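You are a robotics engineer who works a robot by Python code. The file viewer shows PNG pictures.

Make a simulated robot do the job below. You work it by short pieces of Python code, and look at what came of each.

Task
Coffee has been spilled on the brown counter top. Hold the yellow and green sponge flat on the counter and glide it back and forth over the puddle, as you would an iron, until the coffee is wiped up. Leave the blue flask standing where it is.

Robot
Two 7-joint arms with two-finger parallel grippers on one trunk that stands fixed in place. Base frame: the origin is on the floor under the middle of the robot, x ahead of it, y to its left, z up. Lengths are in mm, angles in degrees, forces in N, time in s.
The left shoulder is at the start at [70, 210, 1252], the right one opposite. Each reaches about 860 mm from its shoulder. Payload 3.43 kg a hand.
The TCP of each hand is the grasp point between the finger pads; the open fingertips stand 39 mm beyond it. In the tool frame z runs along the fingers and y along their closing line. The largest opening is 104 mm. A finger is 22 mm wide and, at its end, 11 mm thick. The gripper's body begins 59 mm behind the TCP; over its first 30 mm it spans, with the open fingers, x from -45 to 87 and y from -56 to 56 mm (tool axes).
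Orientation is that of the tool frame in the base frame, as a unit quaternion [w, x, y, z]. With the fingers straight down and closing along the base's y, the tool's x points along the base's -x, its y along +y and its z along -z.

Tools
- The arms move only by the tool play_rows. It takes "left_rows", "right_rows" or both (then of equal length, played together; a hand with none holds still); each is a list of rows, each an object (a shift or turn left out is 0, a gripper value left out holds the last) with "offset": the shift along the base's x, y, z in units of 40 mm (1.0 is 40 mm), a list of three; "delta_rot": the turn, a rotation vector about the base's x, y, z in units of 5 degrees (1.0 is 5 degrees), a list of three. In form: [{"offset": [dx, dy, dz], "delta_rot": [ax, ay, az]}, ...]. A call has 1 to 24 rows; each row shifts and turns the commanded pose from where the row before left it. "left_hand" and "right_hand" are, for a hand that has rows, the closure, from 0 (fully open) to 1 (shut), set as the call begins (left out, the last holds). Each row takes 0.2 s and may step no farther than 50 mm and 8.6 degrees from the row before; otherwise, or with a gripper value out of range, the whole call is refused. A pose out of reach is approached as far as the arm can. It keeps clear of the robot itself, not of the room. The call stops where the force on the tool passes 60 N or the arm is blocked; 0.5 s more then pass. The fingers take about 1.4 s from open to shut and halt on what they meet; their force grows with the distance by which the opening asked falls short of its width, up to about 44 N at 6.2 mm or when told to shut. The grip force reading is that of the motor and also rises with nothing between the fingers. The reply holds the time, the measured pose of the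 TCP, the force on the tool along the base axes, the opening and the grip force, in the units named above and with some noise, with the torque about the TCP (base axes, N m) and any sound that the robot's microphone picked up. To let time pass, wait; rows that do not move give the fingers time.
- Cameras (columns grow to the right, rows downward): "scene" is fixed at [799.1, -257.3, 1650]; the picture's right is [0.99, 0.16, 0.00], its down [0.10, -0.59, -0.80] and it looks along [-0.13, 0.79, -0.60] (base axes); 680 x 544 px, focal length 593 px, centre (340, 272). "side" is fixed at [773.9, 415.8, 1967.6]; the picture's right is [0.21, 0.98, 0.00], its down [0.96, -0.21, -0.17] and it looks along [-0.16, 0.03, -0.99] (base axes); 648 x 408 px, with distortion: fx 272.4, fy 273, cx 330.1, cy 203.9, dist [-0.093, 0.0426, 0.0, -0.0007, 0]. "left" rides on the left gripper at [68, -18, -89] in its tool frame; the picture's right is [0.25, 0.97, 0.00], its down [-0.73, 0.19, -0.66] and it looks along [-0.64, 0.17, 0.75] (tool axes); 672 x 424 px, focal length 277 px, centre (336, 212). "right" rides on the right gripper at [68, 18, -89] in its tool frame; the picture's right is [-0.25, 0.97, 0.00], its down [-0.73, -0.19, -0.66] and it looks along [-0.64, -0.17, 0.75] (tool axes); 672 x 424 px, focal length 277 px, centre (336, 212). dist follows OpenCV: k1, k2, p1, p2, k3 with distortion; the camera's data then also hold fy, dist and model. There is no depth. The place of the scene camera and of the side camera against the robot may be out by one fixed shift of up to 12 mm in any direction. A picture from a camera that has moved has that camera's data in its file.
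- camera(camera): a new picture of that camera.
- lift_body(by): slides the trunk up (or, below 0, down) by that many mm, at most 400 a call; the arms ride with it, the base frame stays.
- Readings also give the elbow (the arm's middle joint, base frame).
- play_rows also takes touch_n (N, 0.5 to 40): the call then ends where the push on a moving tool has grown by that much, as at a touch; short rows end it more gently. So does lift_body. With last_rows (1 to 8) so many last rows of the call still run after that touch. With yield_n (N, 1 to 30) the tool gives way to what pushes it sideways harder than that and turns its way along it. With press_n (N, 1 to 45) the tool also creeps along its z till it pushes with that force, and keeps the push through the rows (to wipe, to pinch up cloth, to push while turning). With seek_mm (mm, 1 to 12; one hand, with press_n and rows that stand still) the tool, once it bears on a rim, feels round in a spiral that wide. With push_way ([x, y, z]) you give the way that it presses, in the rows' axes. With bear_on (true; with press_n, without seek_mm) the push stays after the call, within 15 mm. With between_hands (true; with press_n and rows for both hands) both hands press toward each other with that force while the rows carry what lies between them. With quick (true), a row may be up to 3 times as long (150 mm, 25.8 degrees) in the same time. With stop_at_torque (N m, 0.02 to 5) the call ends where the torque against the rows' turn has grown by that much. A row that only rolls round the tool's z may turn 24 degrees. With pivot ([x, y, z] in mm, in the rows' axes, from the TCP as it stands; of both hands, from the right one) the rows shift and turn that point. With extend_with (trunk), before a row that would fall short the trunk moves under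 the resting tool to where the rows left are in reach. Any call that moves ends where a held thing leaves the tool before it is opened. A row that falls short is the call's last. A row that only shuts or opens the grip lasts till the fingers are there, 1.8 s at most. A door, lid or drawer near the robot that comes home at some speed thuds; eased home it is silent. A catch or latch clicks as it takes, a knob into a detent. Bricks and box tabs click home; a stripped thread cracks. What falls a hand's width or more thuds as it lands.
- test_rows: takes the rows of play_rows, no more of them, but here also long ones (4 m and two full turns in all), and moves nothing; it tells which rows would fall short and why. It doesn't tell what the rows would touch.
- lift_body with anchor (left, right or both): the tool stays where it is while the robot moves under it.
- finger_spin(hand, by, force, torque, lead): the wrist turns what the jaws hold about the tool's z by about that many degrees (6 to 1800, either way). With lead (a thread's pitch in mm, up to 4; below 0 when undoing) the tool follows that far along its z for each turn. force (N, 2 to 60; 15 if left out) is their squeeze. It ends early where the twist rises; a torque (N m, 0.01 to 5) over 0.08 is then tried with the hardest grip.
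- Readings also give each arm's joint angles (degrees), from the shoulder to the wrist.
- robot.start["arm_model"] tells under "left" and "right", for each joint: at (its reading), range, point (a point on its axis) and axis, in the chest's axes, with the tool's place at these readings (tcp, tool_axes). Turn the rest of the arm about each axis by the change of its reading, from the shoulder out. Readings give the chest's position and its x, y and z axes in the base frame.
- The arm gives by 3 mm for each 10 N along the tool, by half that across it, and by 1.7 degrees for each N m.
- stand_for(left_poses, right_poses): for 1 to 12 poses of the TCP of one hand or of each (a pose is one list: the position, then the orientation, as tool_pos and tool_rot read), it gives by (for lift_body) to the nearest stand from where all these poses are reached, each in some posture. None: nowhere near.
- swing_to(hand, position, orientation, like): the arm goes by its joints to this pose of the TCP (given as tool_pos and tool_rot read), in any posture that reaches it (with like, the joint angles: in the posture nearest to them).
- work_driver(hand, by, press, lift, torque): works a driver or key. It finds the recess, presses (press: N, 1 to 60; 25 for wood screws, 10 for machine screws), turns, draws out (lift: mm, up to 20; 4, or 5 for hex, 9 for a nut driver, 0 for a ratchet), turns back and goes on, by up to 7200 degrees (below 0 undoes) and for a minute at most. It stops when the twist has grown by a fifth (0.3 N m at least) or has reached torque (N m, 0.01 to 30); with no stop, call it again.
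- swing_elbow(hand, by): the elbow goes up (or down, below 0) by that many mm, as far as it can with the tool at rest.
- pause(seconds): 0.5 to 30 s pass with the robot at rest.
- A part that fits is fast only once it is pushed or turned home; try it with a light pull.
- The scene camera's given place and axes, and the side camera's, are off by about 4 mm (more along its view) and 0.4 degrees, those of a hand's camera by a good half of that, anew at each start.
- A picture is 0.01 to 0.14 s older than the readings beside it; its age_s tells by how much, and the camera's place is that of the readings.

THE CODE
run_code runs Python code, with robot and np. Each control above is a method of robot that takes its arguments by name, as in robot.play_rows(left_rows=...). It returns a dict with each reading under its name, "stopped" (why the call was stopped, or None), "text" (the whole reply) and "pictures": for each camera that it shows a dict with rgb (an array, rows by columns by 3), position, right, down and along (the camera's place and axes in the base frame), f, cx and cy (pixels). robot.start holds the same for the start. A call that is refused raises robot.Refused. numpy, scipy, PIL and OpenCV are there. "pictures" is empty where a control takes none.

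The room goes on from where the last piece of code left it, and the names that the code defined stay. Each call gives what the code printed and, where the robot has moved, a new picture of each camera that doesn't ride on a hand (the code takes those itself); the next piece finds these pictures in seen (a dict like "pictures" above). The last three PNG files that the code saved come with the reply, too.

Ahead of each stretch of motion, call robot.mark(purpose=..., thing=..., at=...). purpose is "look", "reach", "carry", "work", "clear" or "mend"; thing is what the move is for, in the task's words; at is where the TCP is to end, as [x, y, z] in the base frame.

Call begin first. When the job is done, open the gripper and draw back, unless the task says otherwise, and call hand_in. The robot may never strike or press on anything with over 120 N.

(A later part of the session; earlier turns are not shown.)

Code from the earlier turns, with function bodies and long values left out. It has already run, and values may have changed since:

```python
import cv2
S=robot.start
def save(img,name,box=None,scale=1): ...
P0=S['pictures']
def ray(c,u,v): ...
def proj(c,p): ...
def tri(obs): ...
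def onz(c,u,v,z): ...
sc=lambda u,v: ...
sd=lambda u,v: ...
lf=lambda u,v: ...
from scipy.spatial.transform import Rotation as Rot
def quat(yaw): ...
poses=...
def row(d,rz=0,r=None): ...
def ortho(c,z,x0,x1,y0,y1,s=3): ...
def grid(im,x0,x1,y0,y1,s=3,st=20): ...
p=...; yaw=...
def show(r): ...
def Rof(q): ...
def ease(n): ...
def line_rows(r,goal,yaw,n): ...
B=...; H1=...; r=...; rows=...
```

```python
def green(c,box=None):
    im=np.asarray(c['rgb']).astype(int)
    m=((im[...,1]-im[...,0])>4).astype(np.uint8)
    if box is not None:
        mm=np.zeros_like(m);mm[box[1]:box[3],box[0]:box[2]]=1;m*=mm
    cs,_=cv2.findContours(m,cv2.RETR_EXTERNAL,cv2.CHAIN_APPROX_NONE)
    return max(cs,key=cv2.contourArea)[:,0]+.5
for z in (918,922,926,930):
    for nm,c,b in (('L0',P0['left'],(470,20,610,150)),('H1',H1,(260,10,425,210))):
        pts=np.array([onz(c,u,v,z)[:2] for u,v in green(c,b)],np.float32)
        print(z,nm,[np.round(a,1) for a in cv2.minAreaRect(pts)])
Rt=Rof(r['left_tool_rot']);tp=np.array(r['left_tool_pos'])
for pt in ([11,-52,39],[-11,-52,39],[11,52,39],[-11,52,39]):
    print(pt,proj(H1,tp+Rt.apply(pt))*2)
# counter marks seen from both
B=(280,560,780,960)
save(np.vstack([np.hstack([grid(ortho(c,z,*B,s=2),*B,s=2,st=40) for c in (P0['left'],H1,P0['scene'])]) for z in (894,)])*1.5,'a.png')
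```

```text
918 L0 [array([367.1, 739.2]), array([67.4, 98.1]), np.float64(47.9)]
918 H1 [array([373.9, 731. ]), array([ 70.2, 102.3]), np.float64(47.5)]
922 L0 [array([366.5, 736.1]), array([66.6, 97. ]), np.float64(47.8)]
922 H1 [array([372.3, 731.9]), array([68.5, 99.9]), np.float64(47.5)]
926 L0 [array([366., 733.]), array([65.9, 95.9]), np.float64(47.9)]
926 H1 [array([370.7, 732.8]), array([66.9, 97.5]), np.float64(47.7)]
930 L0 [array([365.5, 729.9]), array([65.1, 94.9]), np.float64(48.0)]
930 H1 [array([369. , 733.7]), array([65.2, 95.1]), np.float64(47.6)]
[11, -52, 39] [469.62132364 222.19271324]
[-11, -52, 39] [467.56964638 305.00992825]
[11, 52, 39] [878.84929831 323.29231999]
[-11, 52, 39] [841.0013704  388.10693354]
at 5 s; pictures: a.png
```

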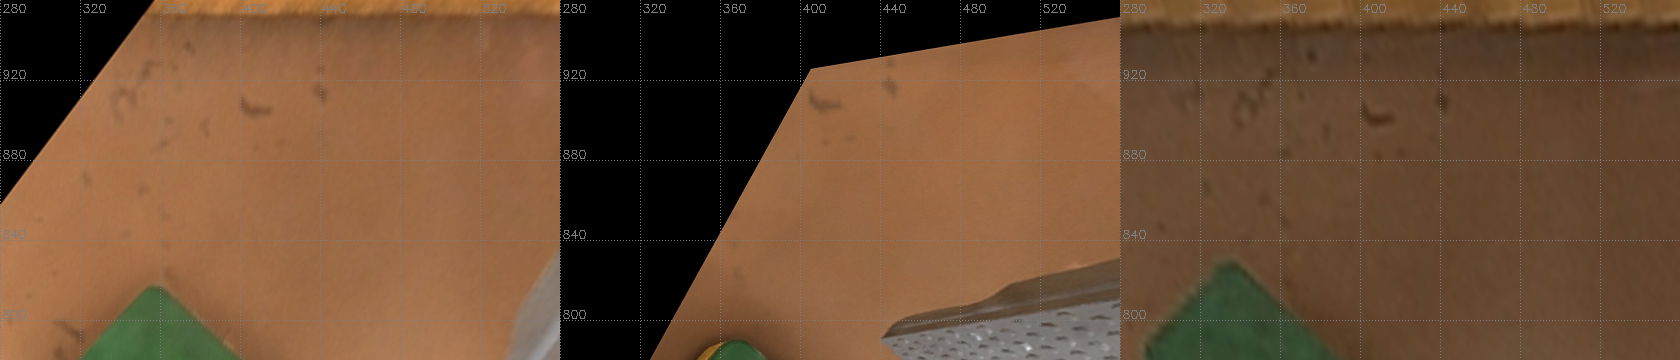

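```python
G=[370.5,733,946]
robot.mark(purpose='reach',thing='yellow and green sponge',at=G)
r=robot.play_rows(left_rows=line_rows(r,G,-42.4,6),left_hand=0.17); show(r)
if r['stopped'] is None and abs(r['left_contact_force'][2])<4:
    r=robot.play_rows(left_rows=[row([0,0,0])],left_hand=0.445); show(r)
H2=robot.camera(camera='left')['pictures']['left']
save(H2['rgb'],'a.png',None,2)
save(robot.camera(camera='scene')['pictures']['scene']['rgb'],'b.png',(160,180,280,300),7)
```

```text
stopped None
clock 7.1
left_tool_pos [367.8, 732.6, 944.5]
left_tool_rot [0.001, 0.359, 0.933, 0.001]
left_contact_force [-0.3, -0.2, -0.7]
left_wrist_torque [-0.01, 0.01, -0.02]
left_gripper_width 86.2
left_finger_force 0.1
left_joint angles [-40.8, 125.3, -17.8, 51.5, -46.3, 57.8, 42.8]
left_elbow [223.7, 505.5, 1242.3]
chest position [3.1, 3.1, 1112.9]
stopped None
clock 8.0
left_tool_pos [369.0, 732.1, 945.1]
left_tool_rot [-0.001, 0.36, 0.933, 0.003]
left_contact_force [0.0, 0.5, -1.1]
left_wrist_torque [0.0, -0.01, 0.02]
left_gripper_width 56.8
left_finger_force 4.2
left_joint angles [-40.7, 125.5, -17.8, 51.9, -46.5, 57.2, 42.9]
left_elbow [221.7, 504.9, 1244.9]
chest position [3.2, 2.9, 1112.9]
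at 8 s; pictures: scene, side, a.png, b.png
```

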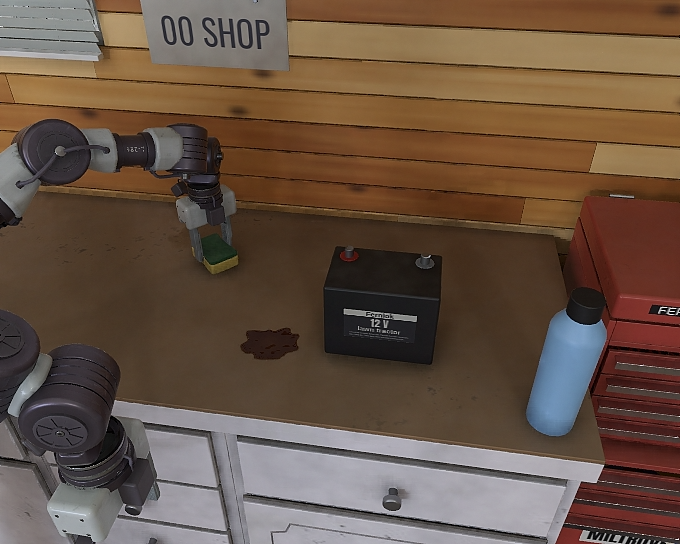

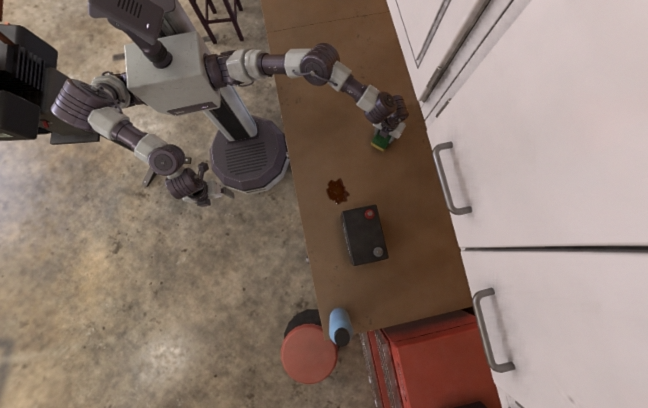

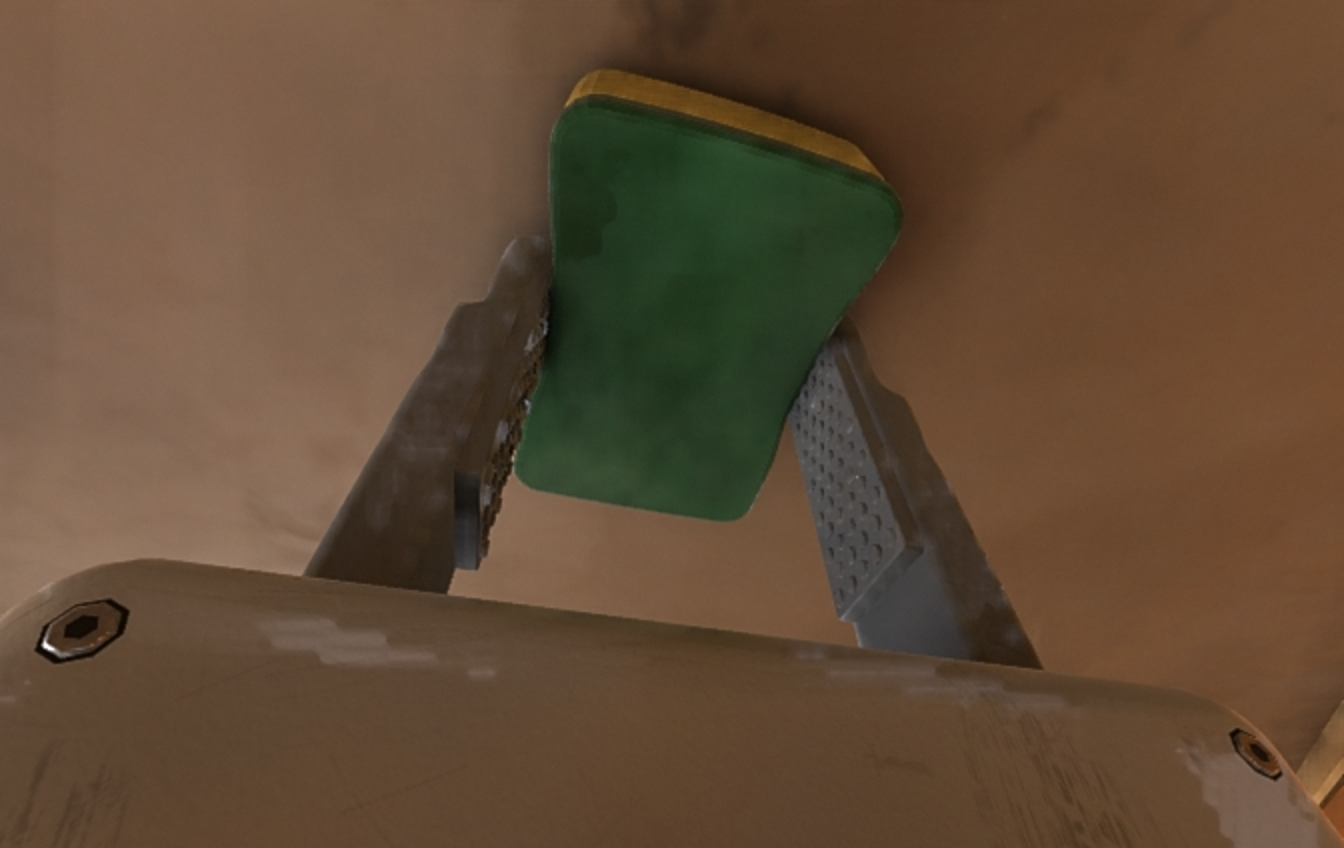

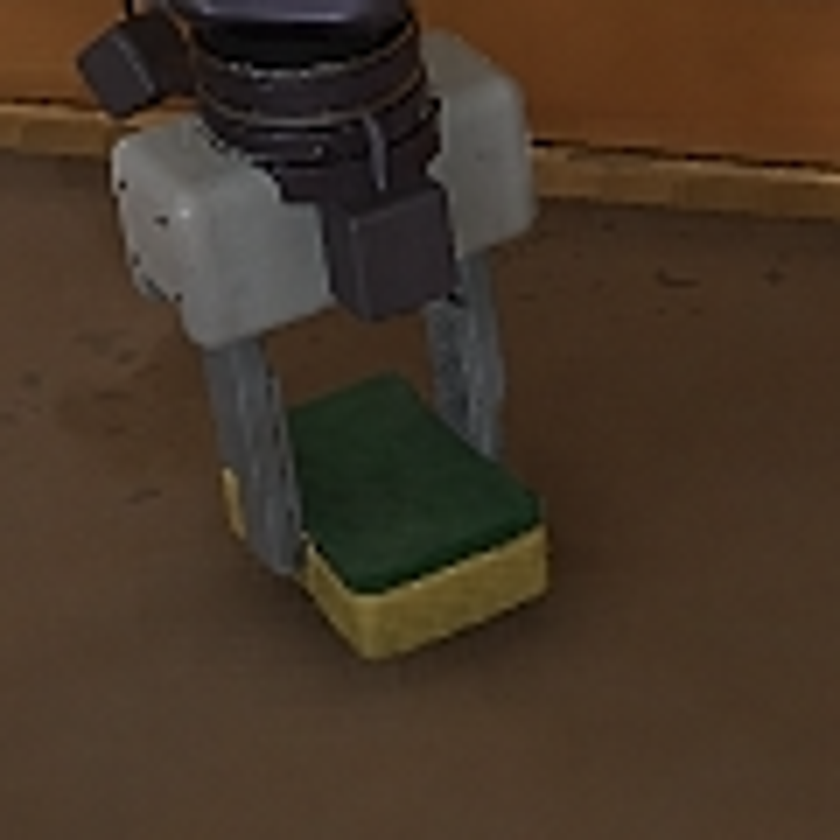

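```python
r=robot.play_rows(left_rows=[row([0,0,0])],left_hand=0.54); show(r)
H3=robot.camera(camera='left')['pictures']['left']
save(H3['rgb'],'a.png',None,2)
save(robot.camera(camera='scene')['pictures']['scene']['rgb'],'b.png',(160,180,280,300),7)
```

```text
stopped None
clock 8.8
left_tool_pos [369.9, 732.7, 945.1]
left_tool_rot [-0.003, 0.36, 0.933, 0.002]
left_contact_force [-0.5, -0.3, 0.3]
left_wrist_torque [0.0, 0.02, 0.01]
left_gripper_width 48.3
left_finger_force 6.1
left_joint angles [-41.2, 125.6, -17.7, 51.4, -46.3, 57.7, 43.0]
left_elbow [224.9, 506.0, 1242.2]
chest position [3.2, 3.0, 1112.9]
at 9 s; pictures: scene, side, a.png, b.png
```

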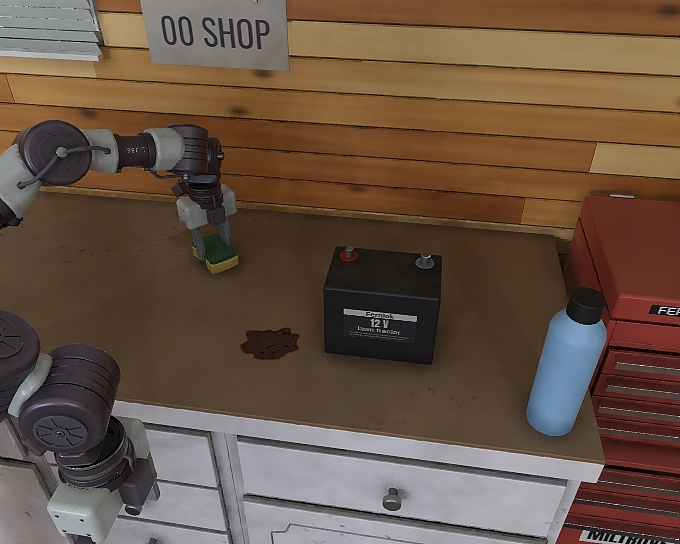

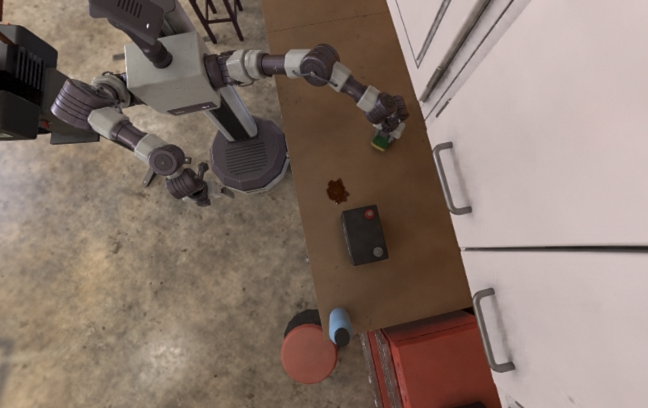

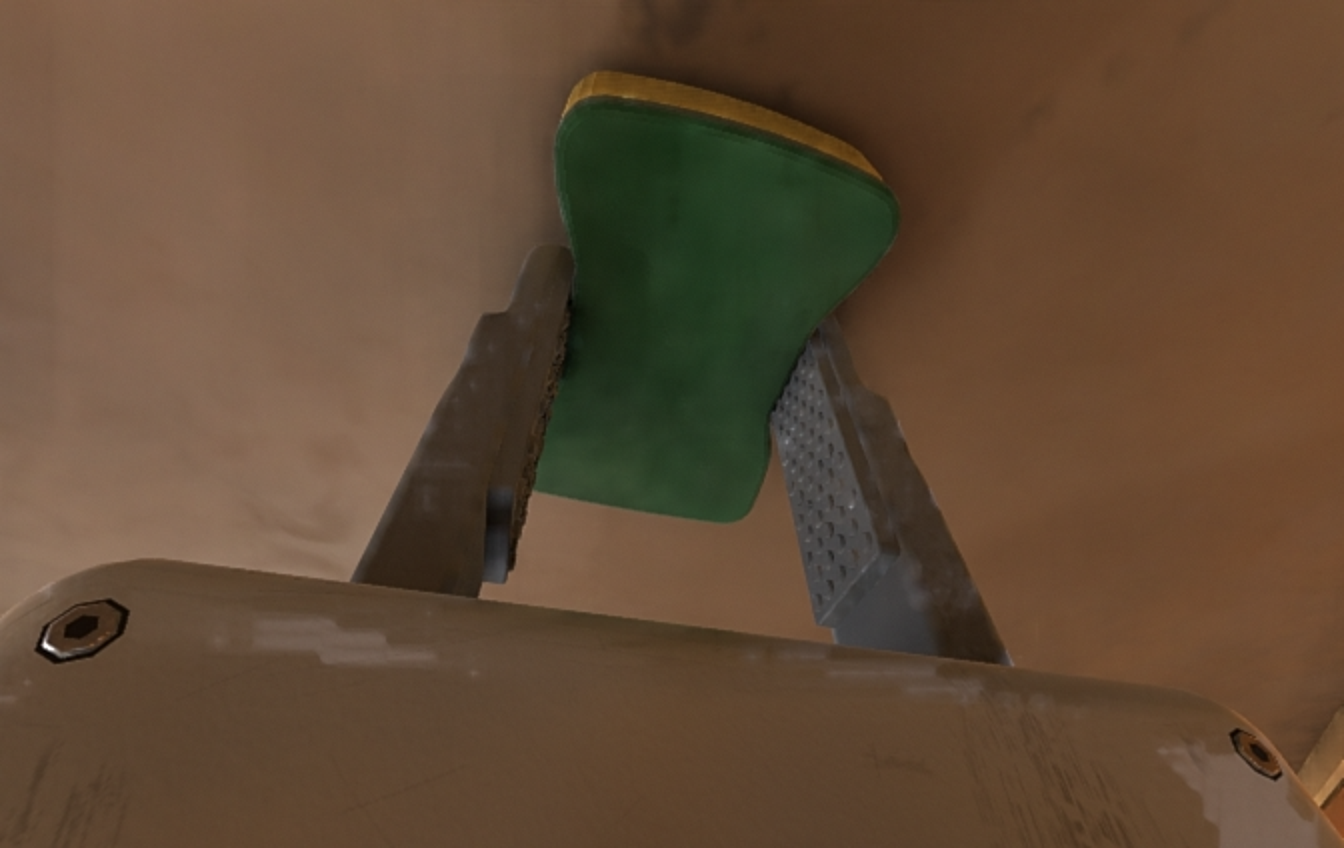

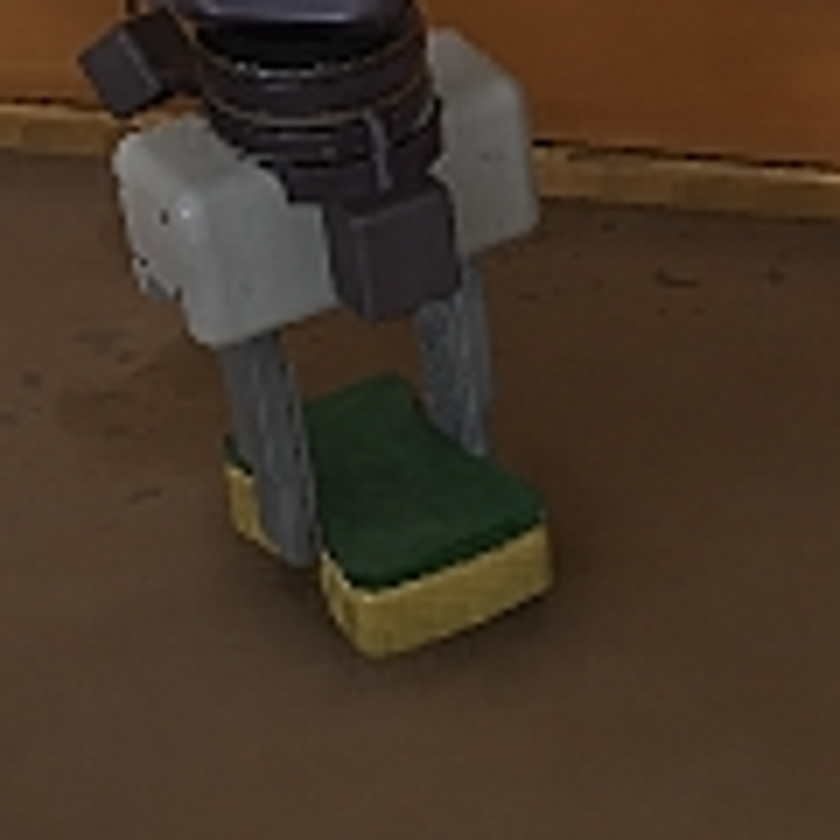

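```python
def arc_rows(r,goal,yaw,n,h):
    p0=np.array(r['left_tool_pos']);p3=np.array(goal,float)
    p1=p0+[0,0,h];p2=p3+[0,0,h]
    t=0.5*ease(n)+0.5*np.linspace(0,1,n+1)
    T=t[:,None];P=(1-T)**3*p0+3*(1-T)**2*T*p1+3*(1-T)*T**2*p2+T**3*p3
    s=3*t**2-2*t**3
    rv=(Rof(quat(yaw))*Rof(r['left_tool_rot']).inv()).as_rotvec(degrees=True)
    return [row(d,r=rv*k) for d,k in zip(np.diff(P,axis=0),np.diff(s))]
W0=[533,584,950]
rows=arc_rows(r,W0,0,12,45)
t=robot.test_rows(left_rows=rows+[row([0,0,-8]),row([0,-160,0]),row([39,0,0]),row([0,150,0]),row([-39,0,0])])['text'];print(t)
if 'every row' in t:
    robot.mark(purpose='carry',thing='yellow and green sponge',at=[533,584,944])
    r=robot.play_rows(left_rows=rows); show(r)
    if r['stopped'] is None:
        r=robot.play_rows(left_rows=[row([0,0,0])]*4,press_n=4); show(r); print(r['text'])
    H4=robot.camera(camera='left')['pictures']['left']
    save(H4['rgb'],'a.png',None,2)
    save(robot.camera(camera='scene')['pictures']['scene']['rgb'],'b.png',(200,220,360,380),6)
```

```text
every row is in reach
stopped None
clock 12.3
left_tool_pos [530.5, 583.4, 949.7]
left_tool_rot [0.001, 0.001, 1.0, 0.001]
left_contact_force [0.0, 0.3, -0.6]
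left_wrist_torque [0.06, 0.0, 0.05]
left_gripper_width 47.8
left_finger_force 5.3
left_joint angles [-56.5, 139.0, 13.8, 49.5, -62.4, 51.5, 94.7]
left_elbow [314.6, 439.4, 1241.5]
chest position [4.7, 2.0, 1112.0]
stopped None
clock 13.5
left_tool_pos [530.8, 584.7, 944.6]
left_tool_rot [0.001, 0.001, 1.0, 0.001]
left_contact_force [-0.2, -0.2, -0.6]
left_wrist_torque [-0.02, -0.02, 0.0]
left_gripper_width 47.8
left_finger_force 5.7
left_joint angles [-57.0, 138.6, 14.4, 49.8, -61.9, 50.7, 95.0]
left_elbow [313.9, 439.8, 1234.9]
chest position [4.8, 2.0, 1112.0]
clock: 13.5
left_tool_pos: [530.8, 584.7, 944.6]
left_tool_rot: [0.001, 0.001, 1.0, 0.001]
left_contact_force: [-0.2, -0.2, -0.6]
left_mean force: [0.25, -0.07, -0.04]
left_wrist_torque: [-0.02, -0.02, 0.0]
left_gripper_width: 47.8
left_finger_force: 5.7
left_joint angles: [-57.0, 138.6, 14.4, 49.8, -61.9, 50.7, 95.0]
left_elbow: [313.9, 439.8, 1234.9]
right_tool_pos: [511.6, 58.8, 1043.7]
right_tool_rot: [-0.002, 0.0, 1.0, -0.002]
right_contact_force: [0.0, -0.1, 0.3]
right_mean force: [0.08, 0.2, 0.15]
right_wrist_torque: [0.02, 0.01, 0.01]
right_gripper_width: 103.8
right_finger_force: 0.0
right_joint angles: [142.2, -13.0, -139.6, 82.5, -28.9, 56.9, -165.2]
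right_elbow: [295.5, -111.7, 1368.7]
left joints allow a turn about the tool's z of: [310.0, -90.0]
trunk travel left (down, up): [-607.0, 333.0]
chest position: [4.8, 2.0, 1112.0]
chest axes: [[1.0, 0.0, -0.0041], [0.0, 1.0, -0.0025], [0.0041, 0.0025, 1.0]]
at 14 s; pictures: scene, side, a.png, b.png
```

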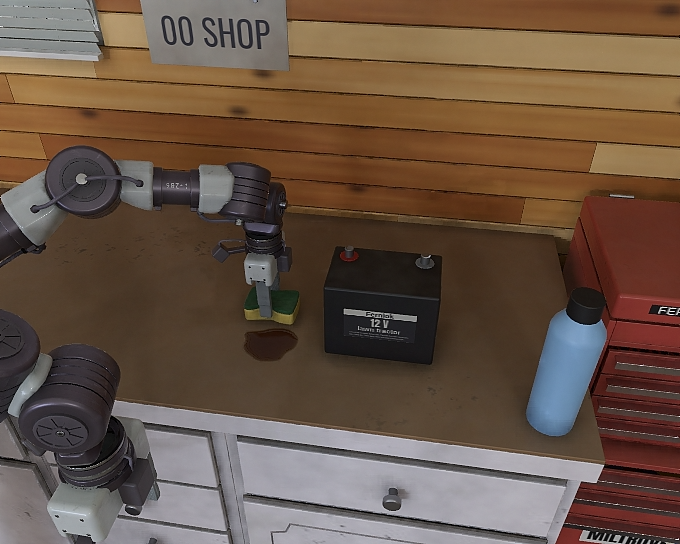

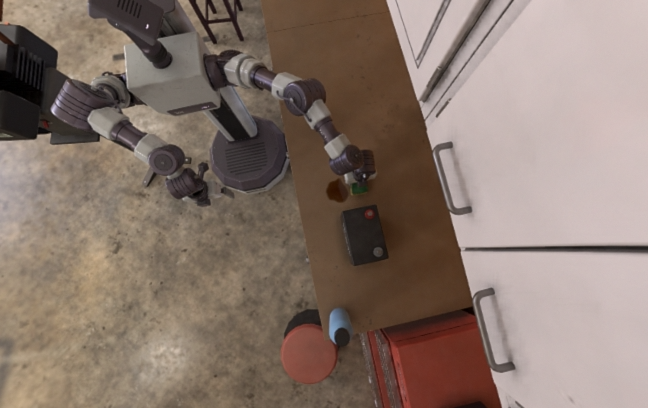

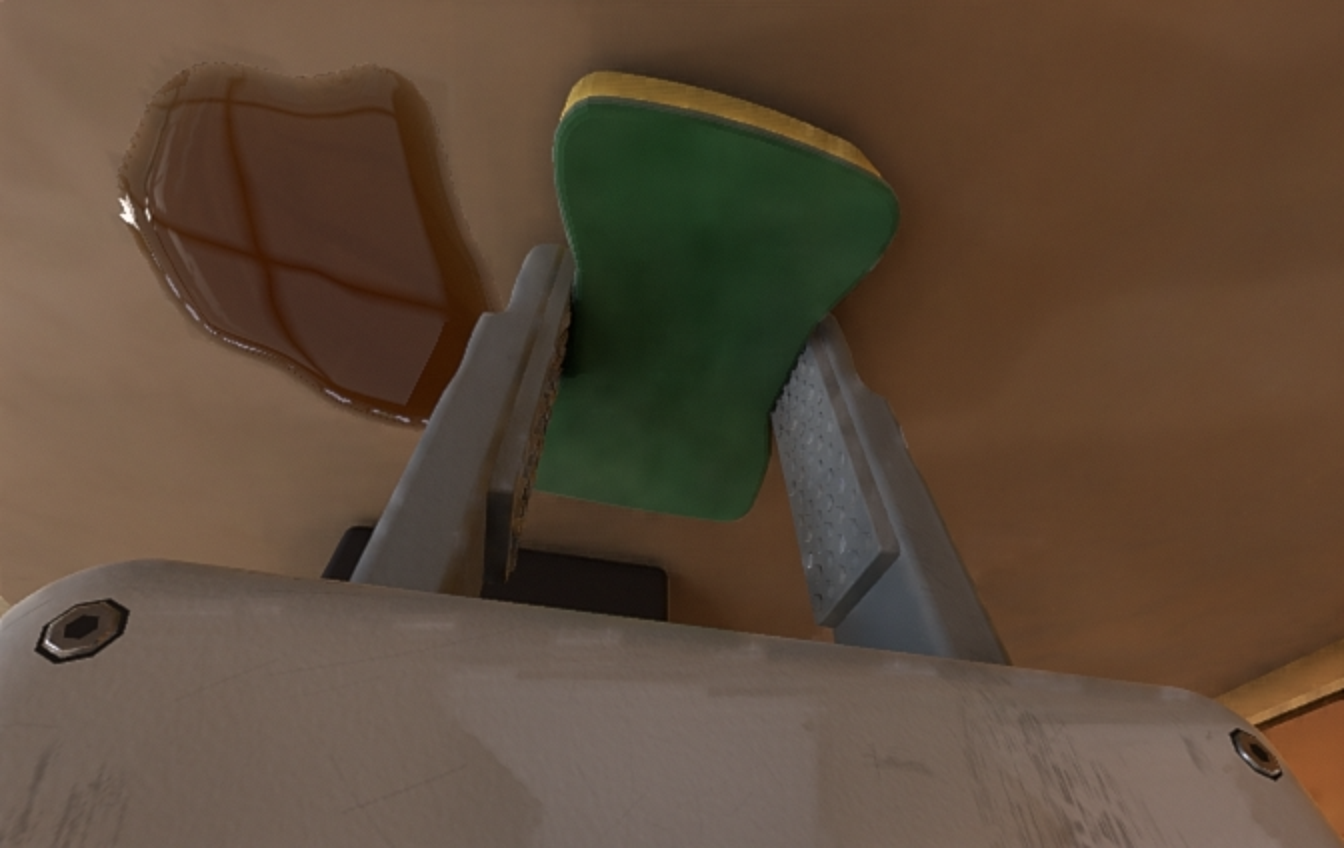

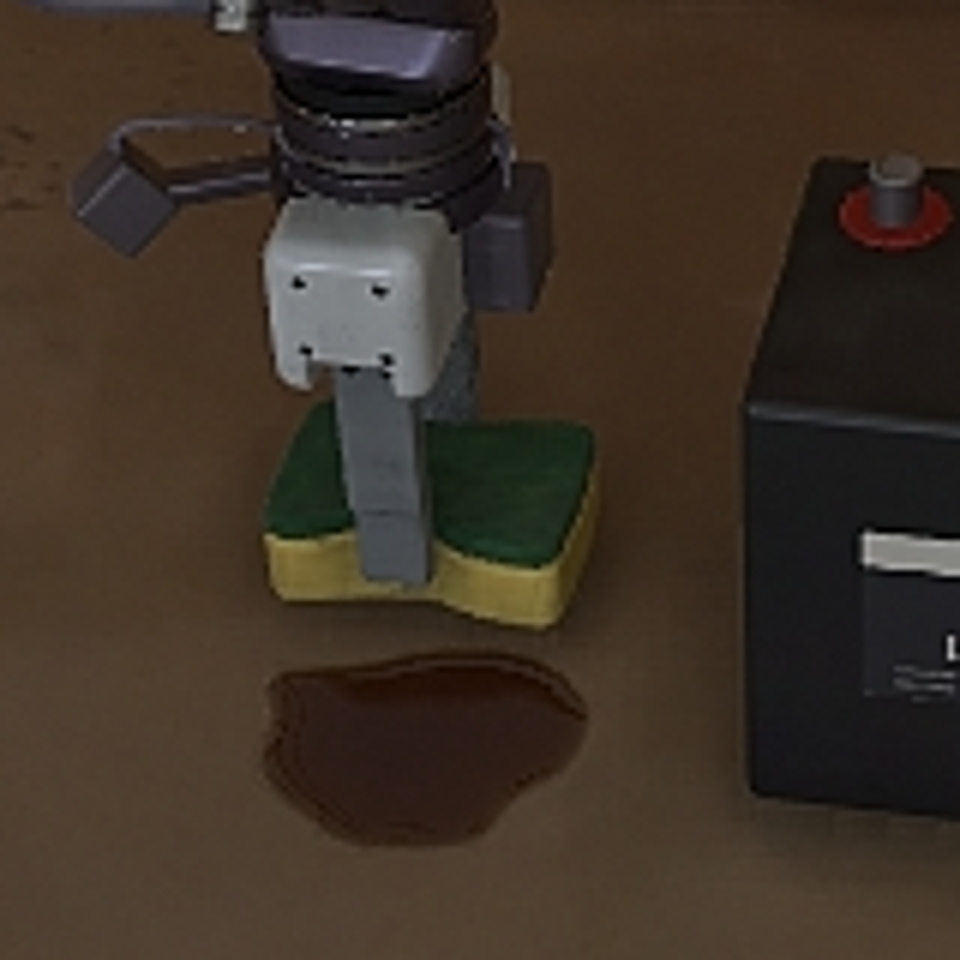

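```python
robot.mark(purpose='work',thing='coffee puddle',at=[533,584,942])
r=robot.play_rows(left_rows=[row([0,0,-0.5])]*2+[row([0,0,0])]*3,press_n=4); show(r); print(r.get('left_mean force'))
def stroke_rows(p,pts,n):
    rows=[];p=np.array(p[:2],float)
    for q in pts:
        d=np.array(q,float)-p
        rows+=[row([d[0]*k,d[1]*k,0]) for k in np.diff(0.7*ease(n)+0.3*np.linspace(0,1,n+1))]
        p=np.array(q,float)
    return rows
def looks():
    global HL,SC
    HL=robot.camera(camera='left')['pictures']['left'];SC=robot.camera(camera='scene')['pictures']['scene']
    save(HL['rgb'],'a.png',None,2);save(SC['rgb'],'b.png',(190,240,360,410),6)
    B=(450,680,390,630)
    save(np.hstack([grid(ortho(c,898,*B),*B) for c in (HL,SC)]),'c.png')
if r['stopped'] is None and r['left_mean force'][2]>2 and r['left_tool_pos'][2]>939:
    robot.mark(purpose='work',thing='coffee puddle',at=[550,575,942])
    r=robot.play_rows(left_rows=stroke_rows(r['left_tool_pos'],[(537,440),(550,575)],10),press_n=4); show(r)
looks()
```

```text
stopped None
clock 14.7
left_tool_pos [530.6, 584.2, 940.5]
left_tool_rot [0.001, 0.001, 1.0, 0.001]
left_contact_force [0.2, -0.3, 3.2]
left_wrist_torque [-0.02, -0.01, -0.04]
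left_gripper_width 47.8
left_finger_force 5.3
left_joint angles [-57.4, 138.3, 14.7, 49.9, -61.6, 50.3, 95.3]
left_elbow [315.9, 441.6, 1232.8]
chest position [4.6, 1.7, 1112.0]
[0.29, 0.0, 2.3]
stopped None
clock 19.2
left_tool_pos [549.7, 573.7, 938.8]
left_tool_rot [0.002, 0.001, 1.0, -0.001]
left_contact_force [-0.4, -2.6, 3.1]
left_wrist_torque [-0.09, -0.01, 0.02]
left_gripper_width 47.8
left_finger_force 4.9
left_joint angles [-61.2, 141.7, 13.6, 44.8, -59.5, 55.1, 96.7]
left_elbow [334.5, 422.9, 1224.8]
chest position [3.9, 2.5, 1112.6]
at 19 s; pictures: scene, side, a.png, b.png, c.png
```

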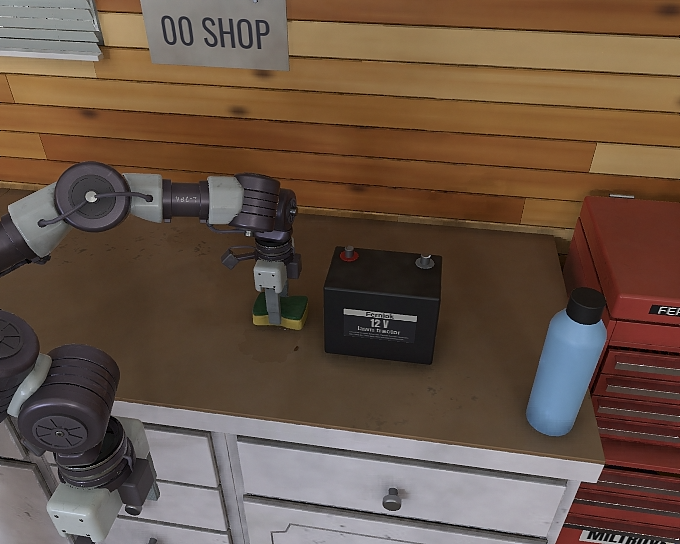

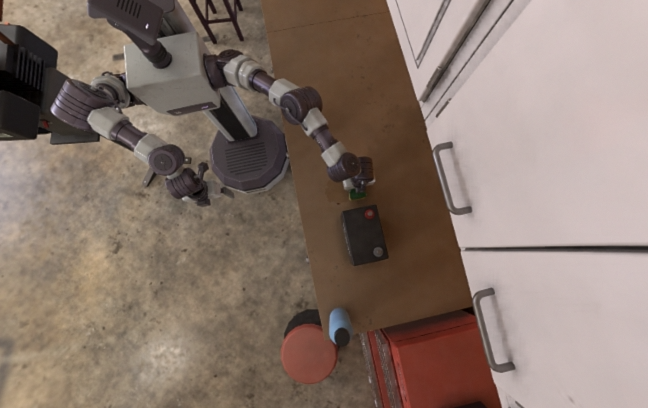

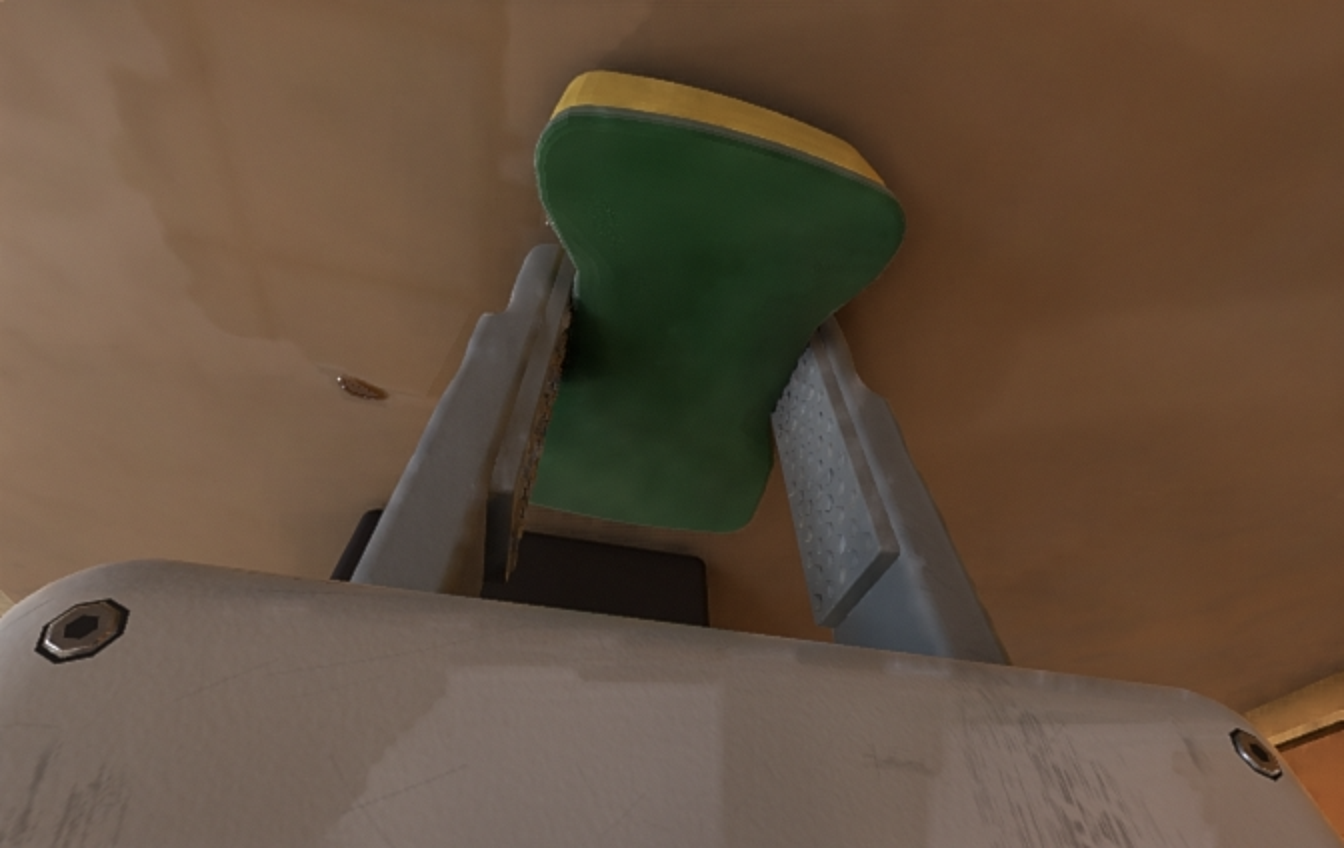

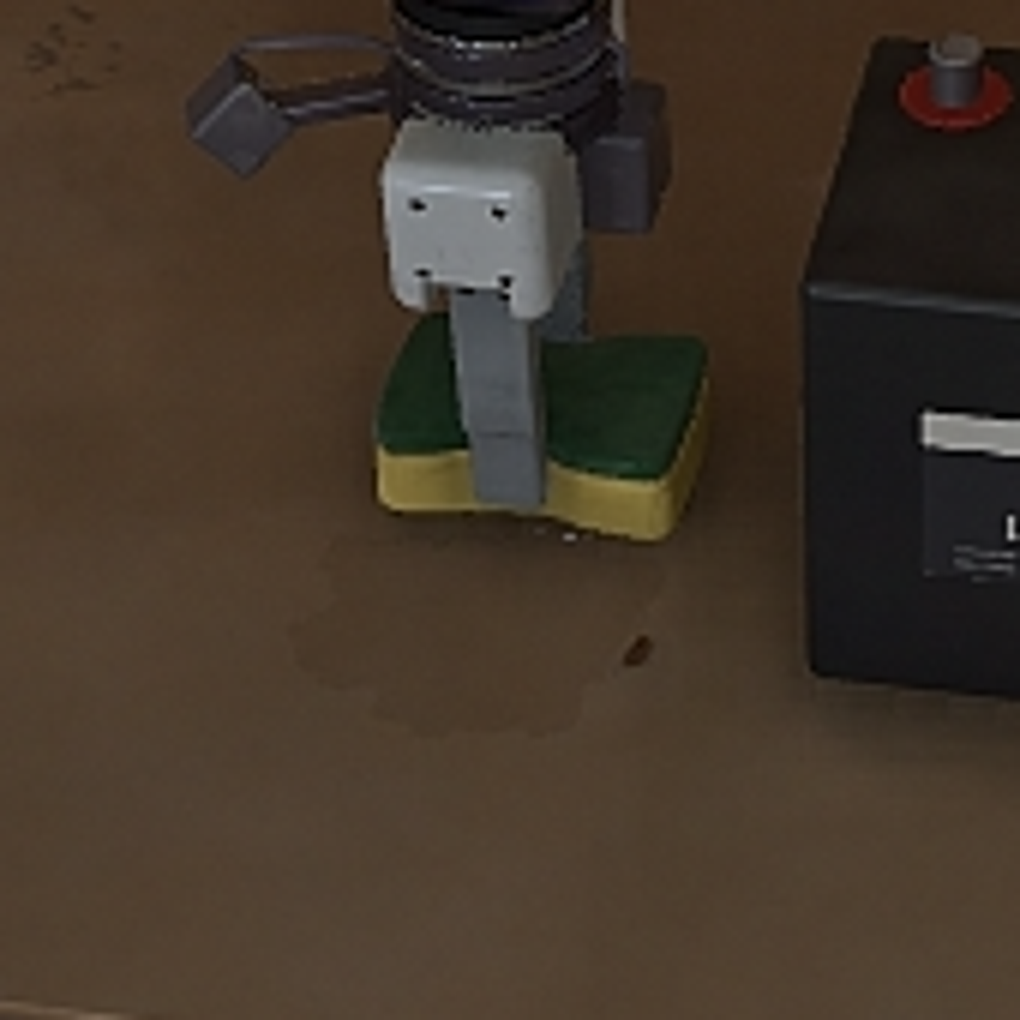

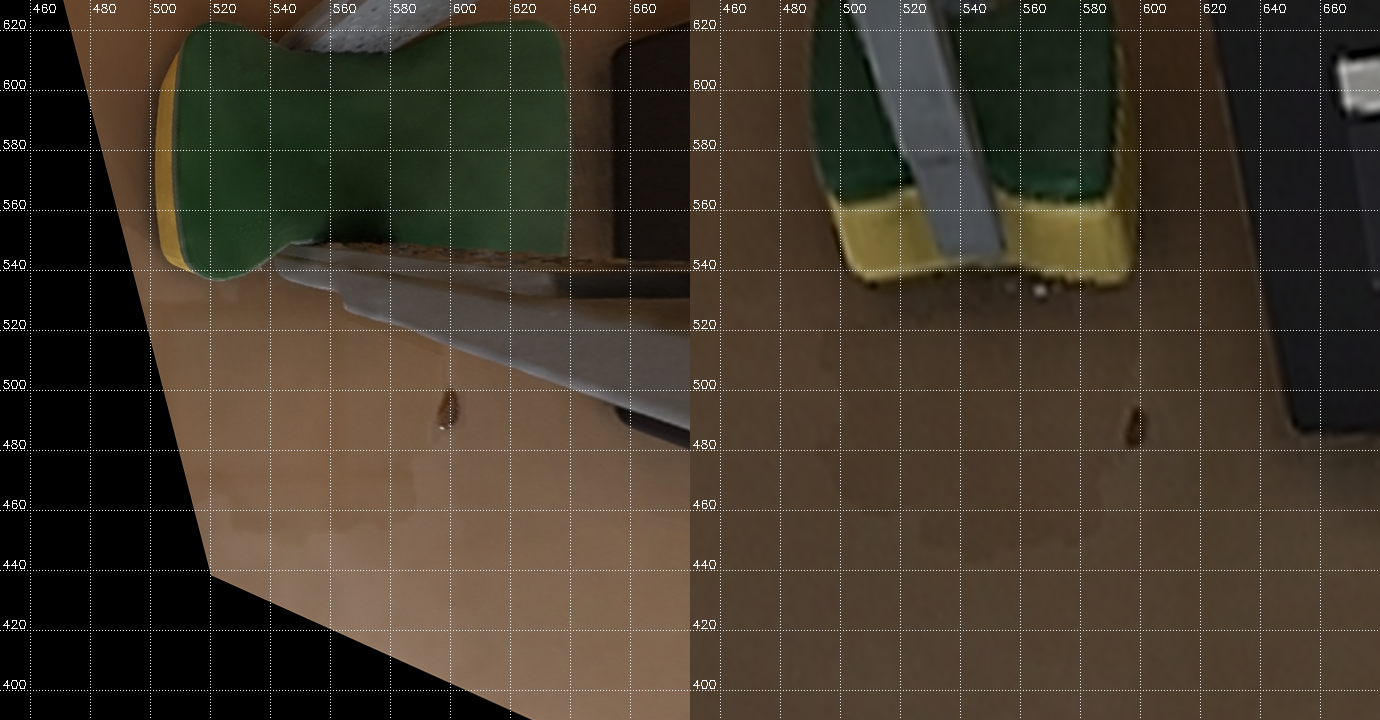

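```python
def glide(p,q,n,xfrac=1.0):
    s=0.7*ease(n)+0.3*np.linspace(0,1,n+1)
    u=np.clip(np.linspace(0,1,n+1)/xfrac,0,1);u=3*u**2-2*u**3
    return [row([(q[0]-p[0])*a,(q[1]-p[1])*b,0]) for a,b in zip(np.diff(u),np.diff(s))]
p=r['left_tool_pos']
rowsA=glide(p,(569,440),10,0.35)+glide((569,440),(566,572),10)
t=robot.test_rows(left_rows=rowsA)['text'];print(t)
if 'every row' in t:
    robot.mark(purpose='work',thing='coffee puddle',at=[566,572,939])
    r=robot.play_rows(left_rows=rowsA,press_n=3.5); show(r)
    MID=robot.camera(camera='scene')['pictures']['scene']
    if r['stopped'] is None and r['left_tool_pos'][2]>936.5:
        robot.mark(purpose='work',thing='coffee puddle',at=[526,605,939])
        r=robot.play_rows(left_rows=glide(r['left_tool_pos'],(530,440),10)+glide((530,440),(526,605),12),press_n=3.5); show(r)
looks()
```

```text
every row is in reach
stopped None
clock 23.7
left_tool_pos [567.1, 570.6, 939.0]
left_tool_rot [0.002, 0.001, 1.0, -0.001]
left_contact_force [-0.9, -2.7, 4.0]
left_wrist_torque [-0.05, 0.03, -0.02]
left_gripper_width 47.8
left_finger_force 4.9
left_joint angles [-65.2, 144.9, 10.7, 38.4, -56.8, 61.2, 98.0]
left_elbow [350.6, 411.4, 1209.3]
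chest position [4.0, 2.5, 1112.6]
stopped None
clock 28.5
left_tool_pos [526.0, 605.2, 938.9]
left_tool_rot [0.002, -0.003, 1.0, -0.002]
left_contact_force [-0.9, -1.8, 3.0]
left_wrist_torque [-0.09, 0.03, 0.02]
left_gripper_width 47.8
left_finger_force 5.6
left_joint angles [-60.4, 138.7, 11.3, 43.4, -60.0, 55.9, 92.5]
left_elbow [318.9, 442.0, 1222.2]
chest position [3.9, 2.8, 1112.6]
at 28 s; pictures: scene, side, a.png, b.png, c.png
```

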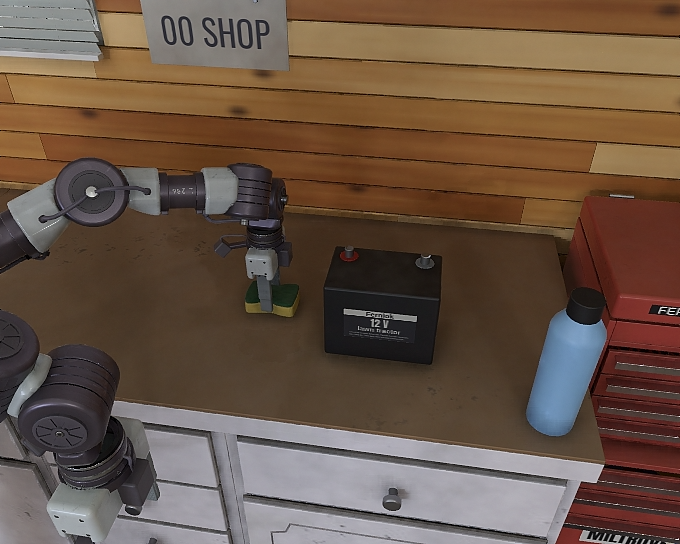

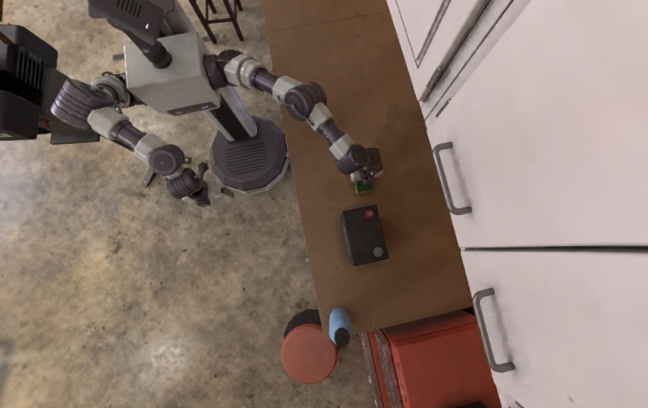

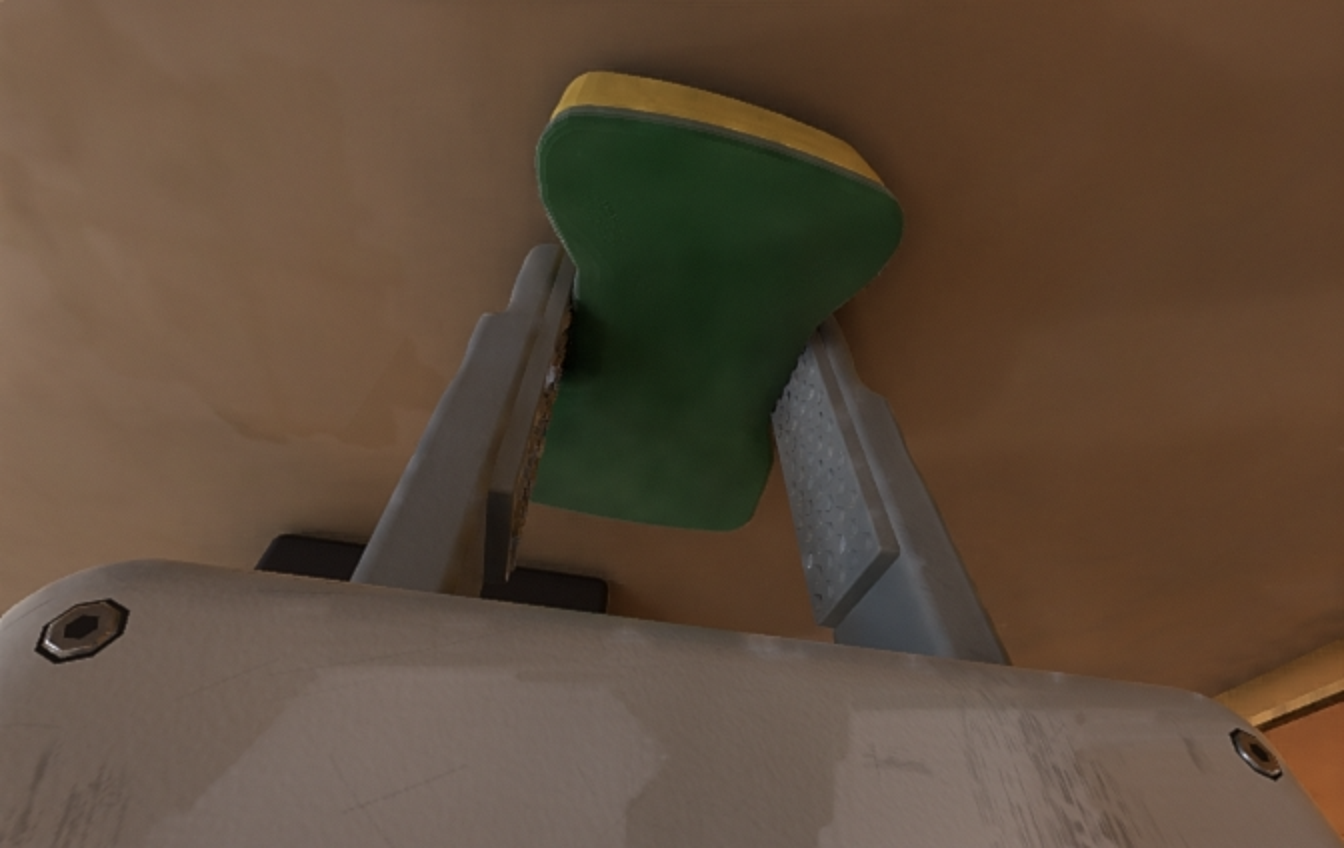

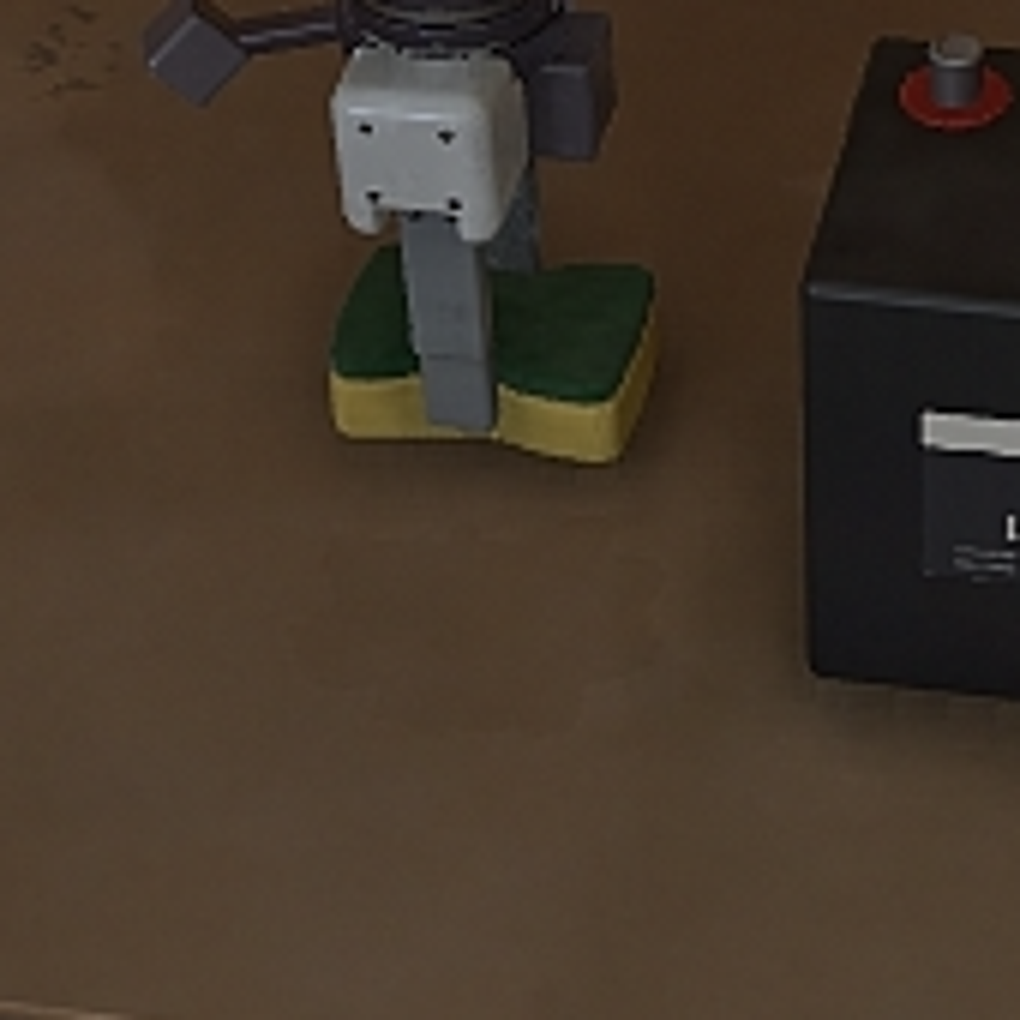

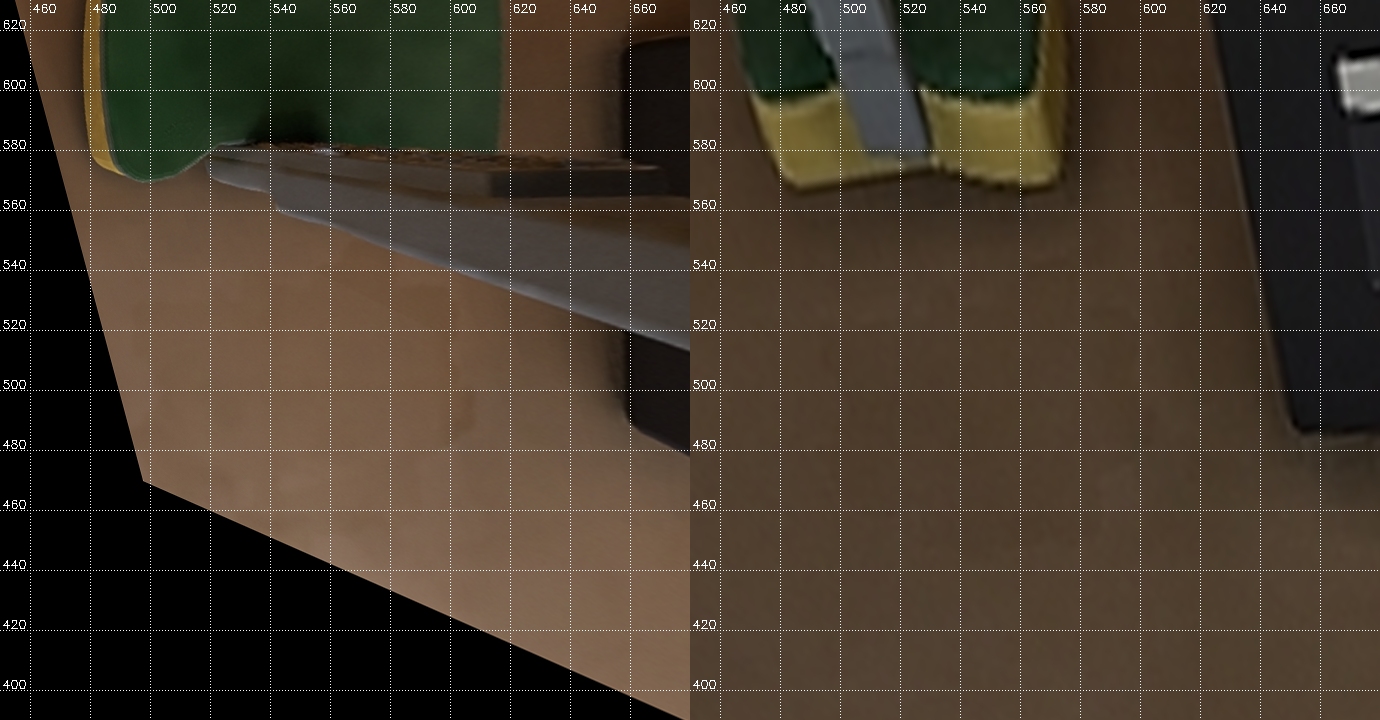

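```python
def avg(cam,n=6):
    ps=[robot.camera(camera=cam)['pictures'][cam] for _ in range(n)]
    c=dict(ps[-1]);c['rgb']=np.mean([np.asarray(p['rgb'],float) for p in ps],0);return c
def enh(c,box,scale,g=6):
    im=np.asarray(c['rgb'],np.float32)[box[1]:box[3],box[0]:box[2]]
    m=np.median(im.reshape(-1,3),0)
    o=np.clip(128+(im/m-1)*128*g/1.5,0,255)
    return cv2.resize(o,None,fx=scale,fy=scale,interpolation=cv2.INTER_CUBIC).clip(0,255)
A1=avg('scene');AH1=avg('left')
bx=(220,305,325,385)
save(np.vstack([np.hstack([enh(P0['scene'],bx,6),enh(MID,bx,6)]),np.hstack([enh(SC,bx,6),enh(A1,bx,6)])]),'a.png')
save(enh(AH1,(0,0,280,280),3.5,4),'b.png')
```

```text
at 28 s; pictures: a.png, b.png
```

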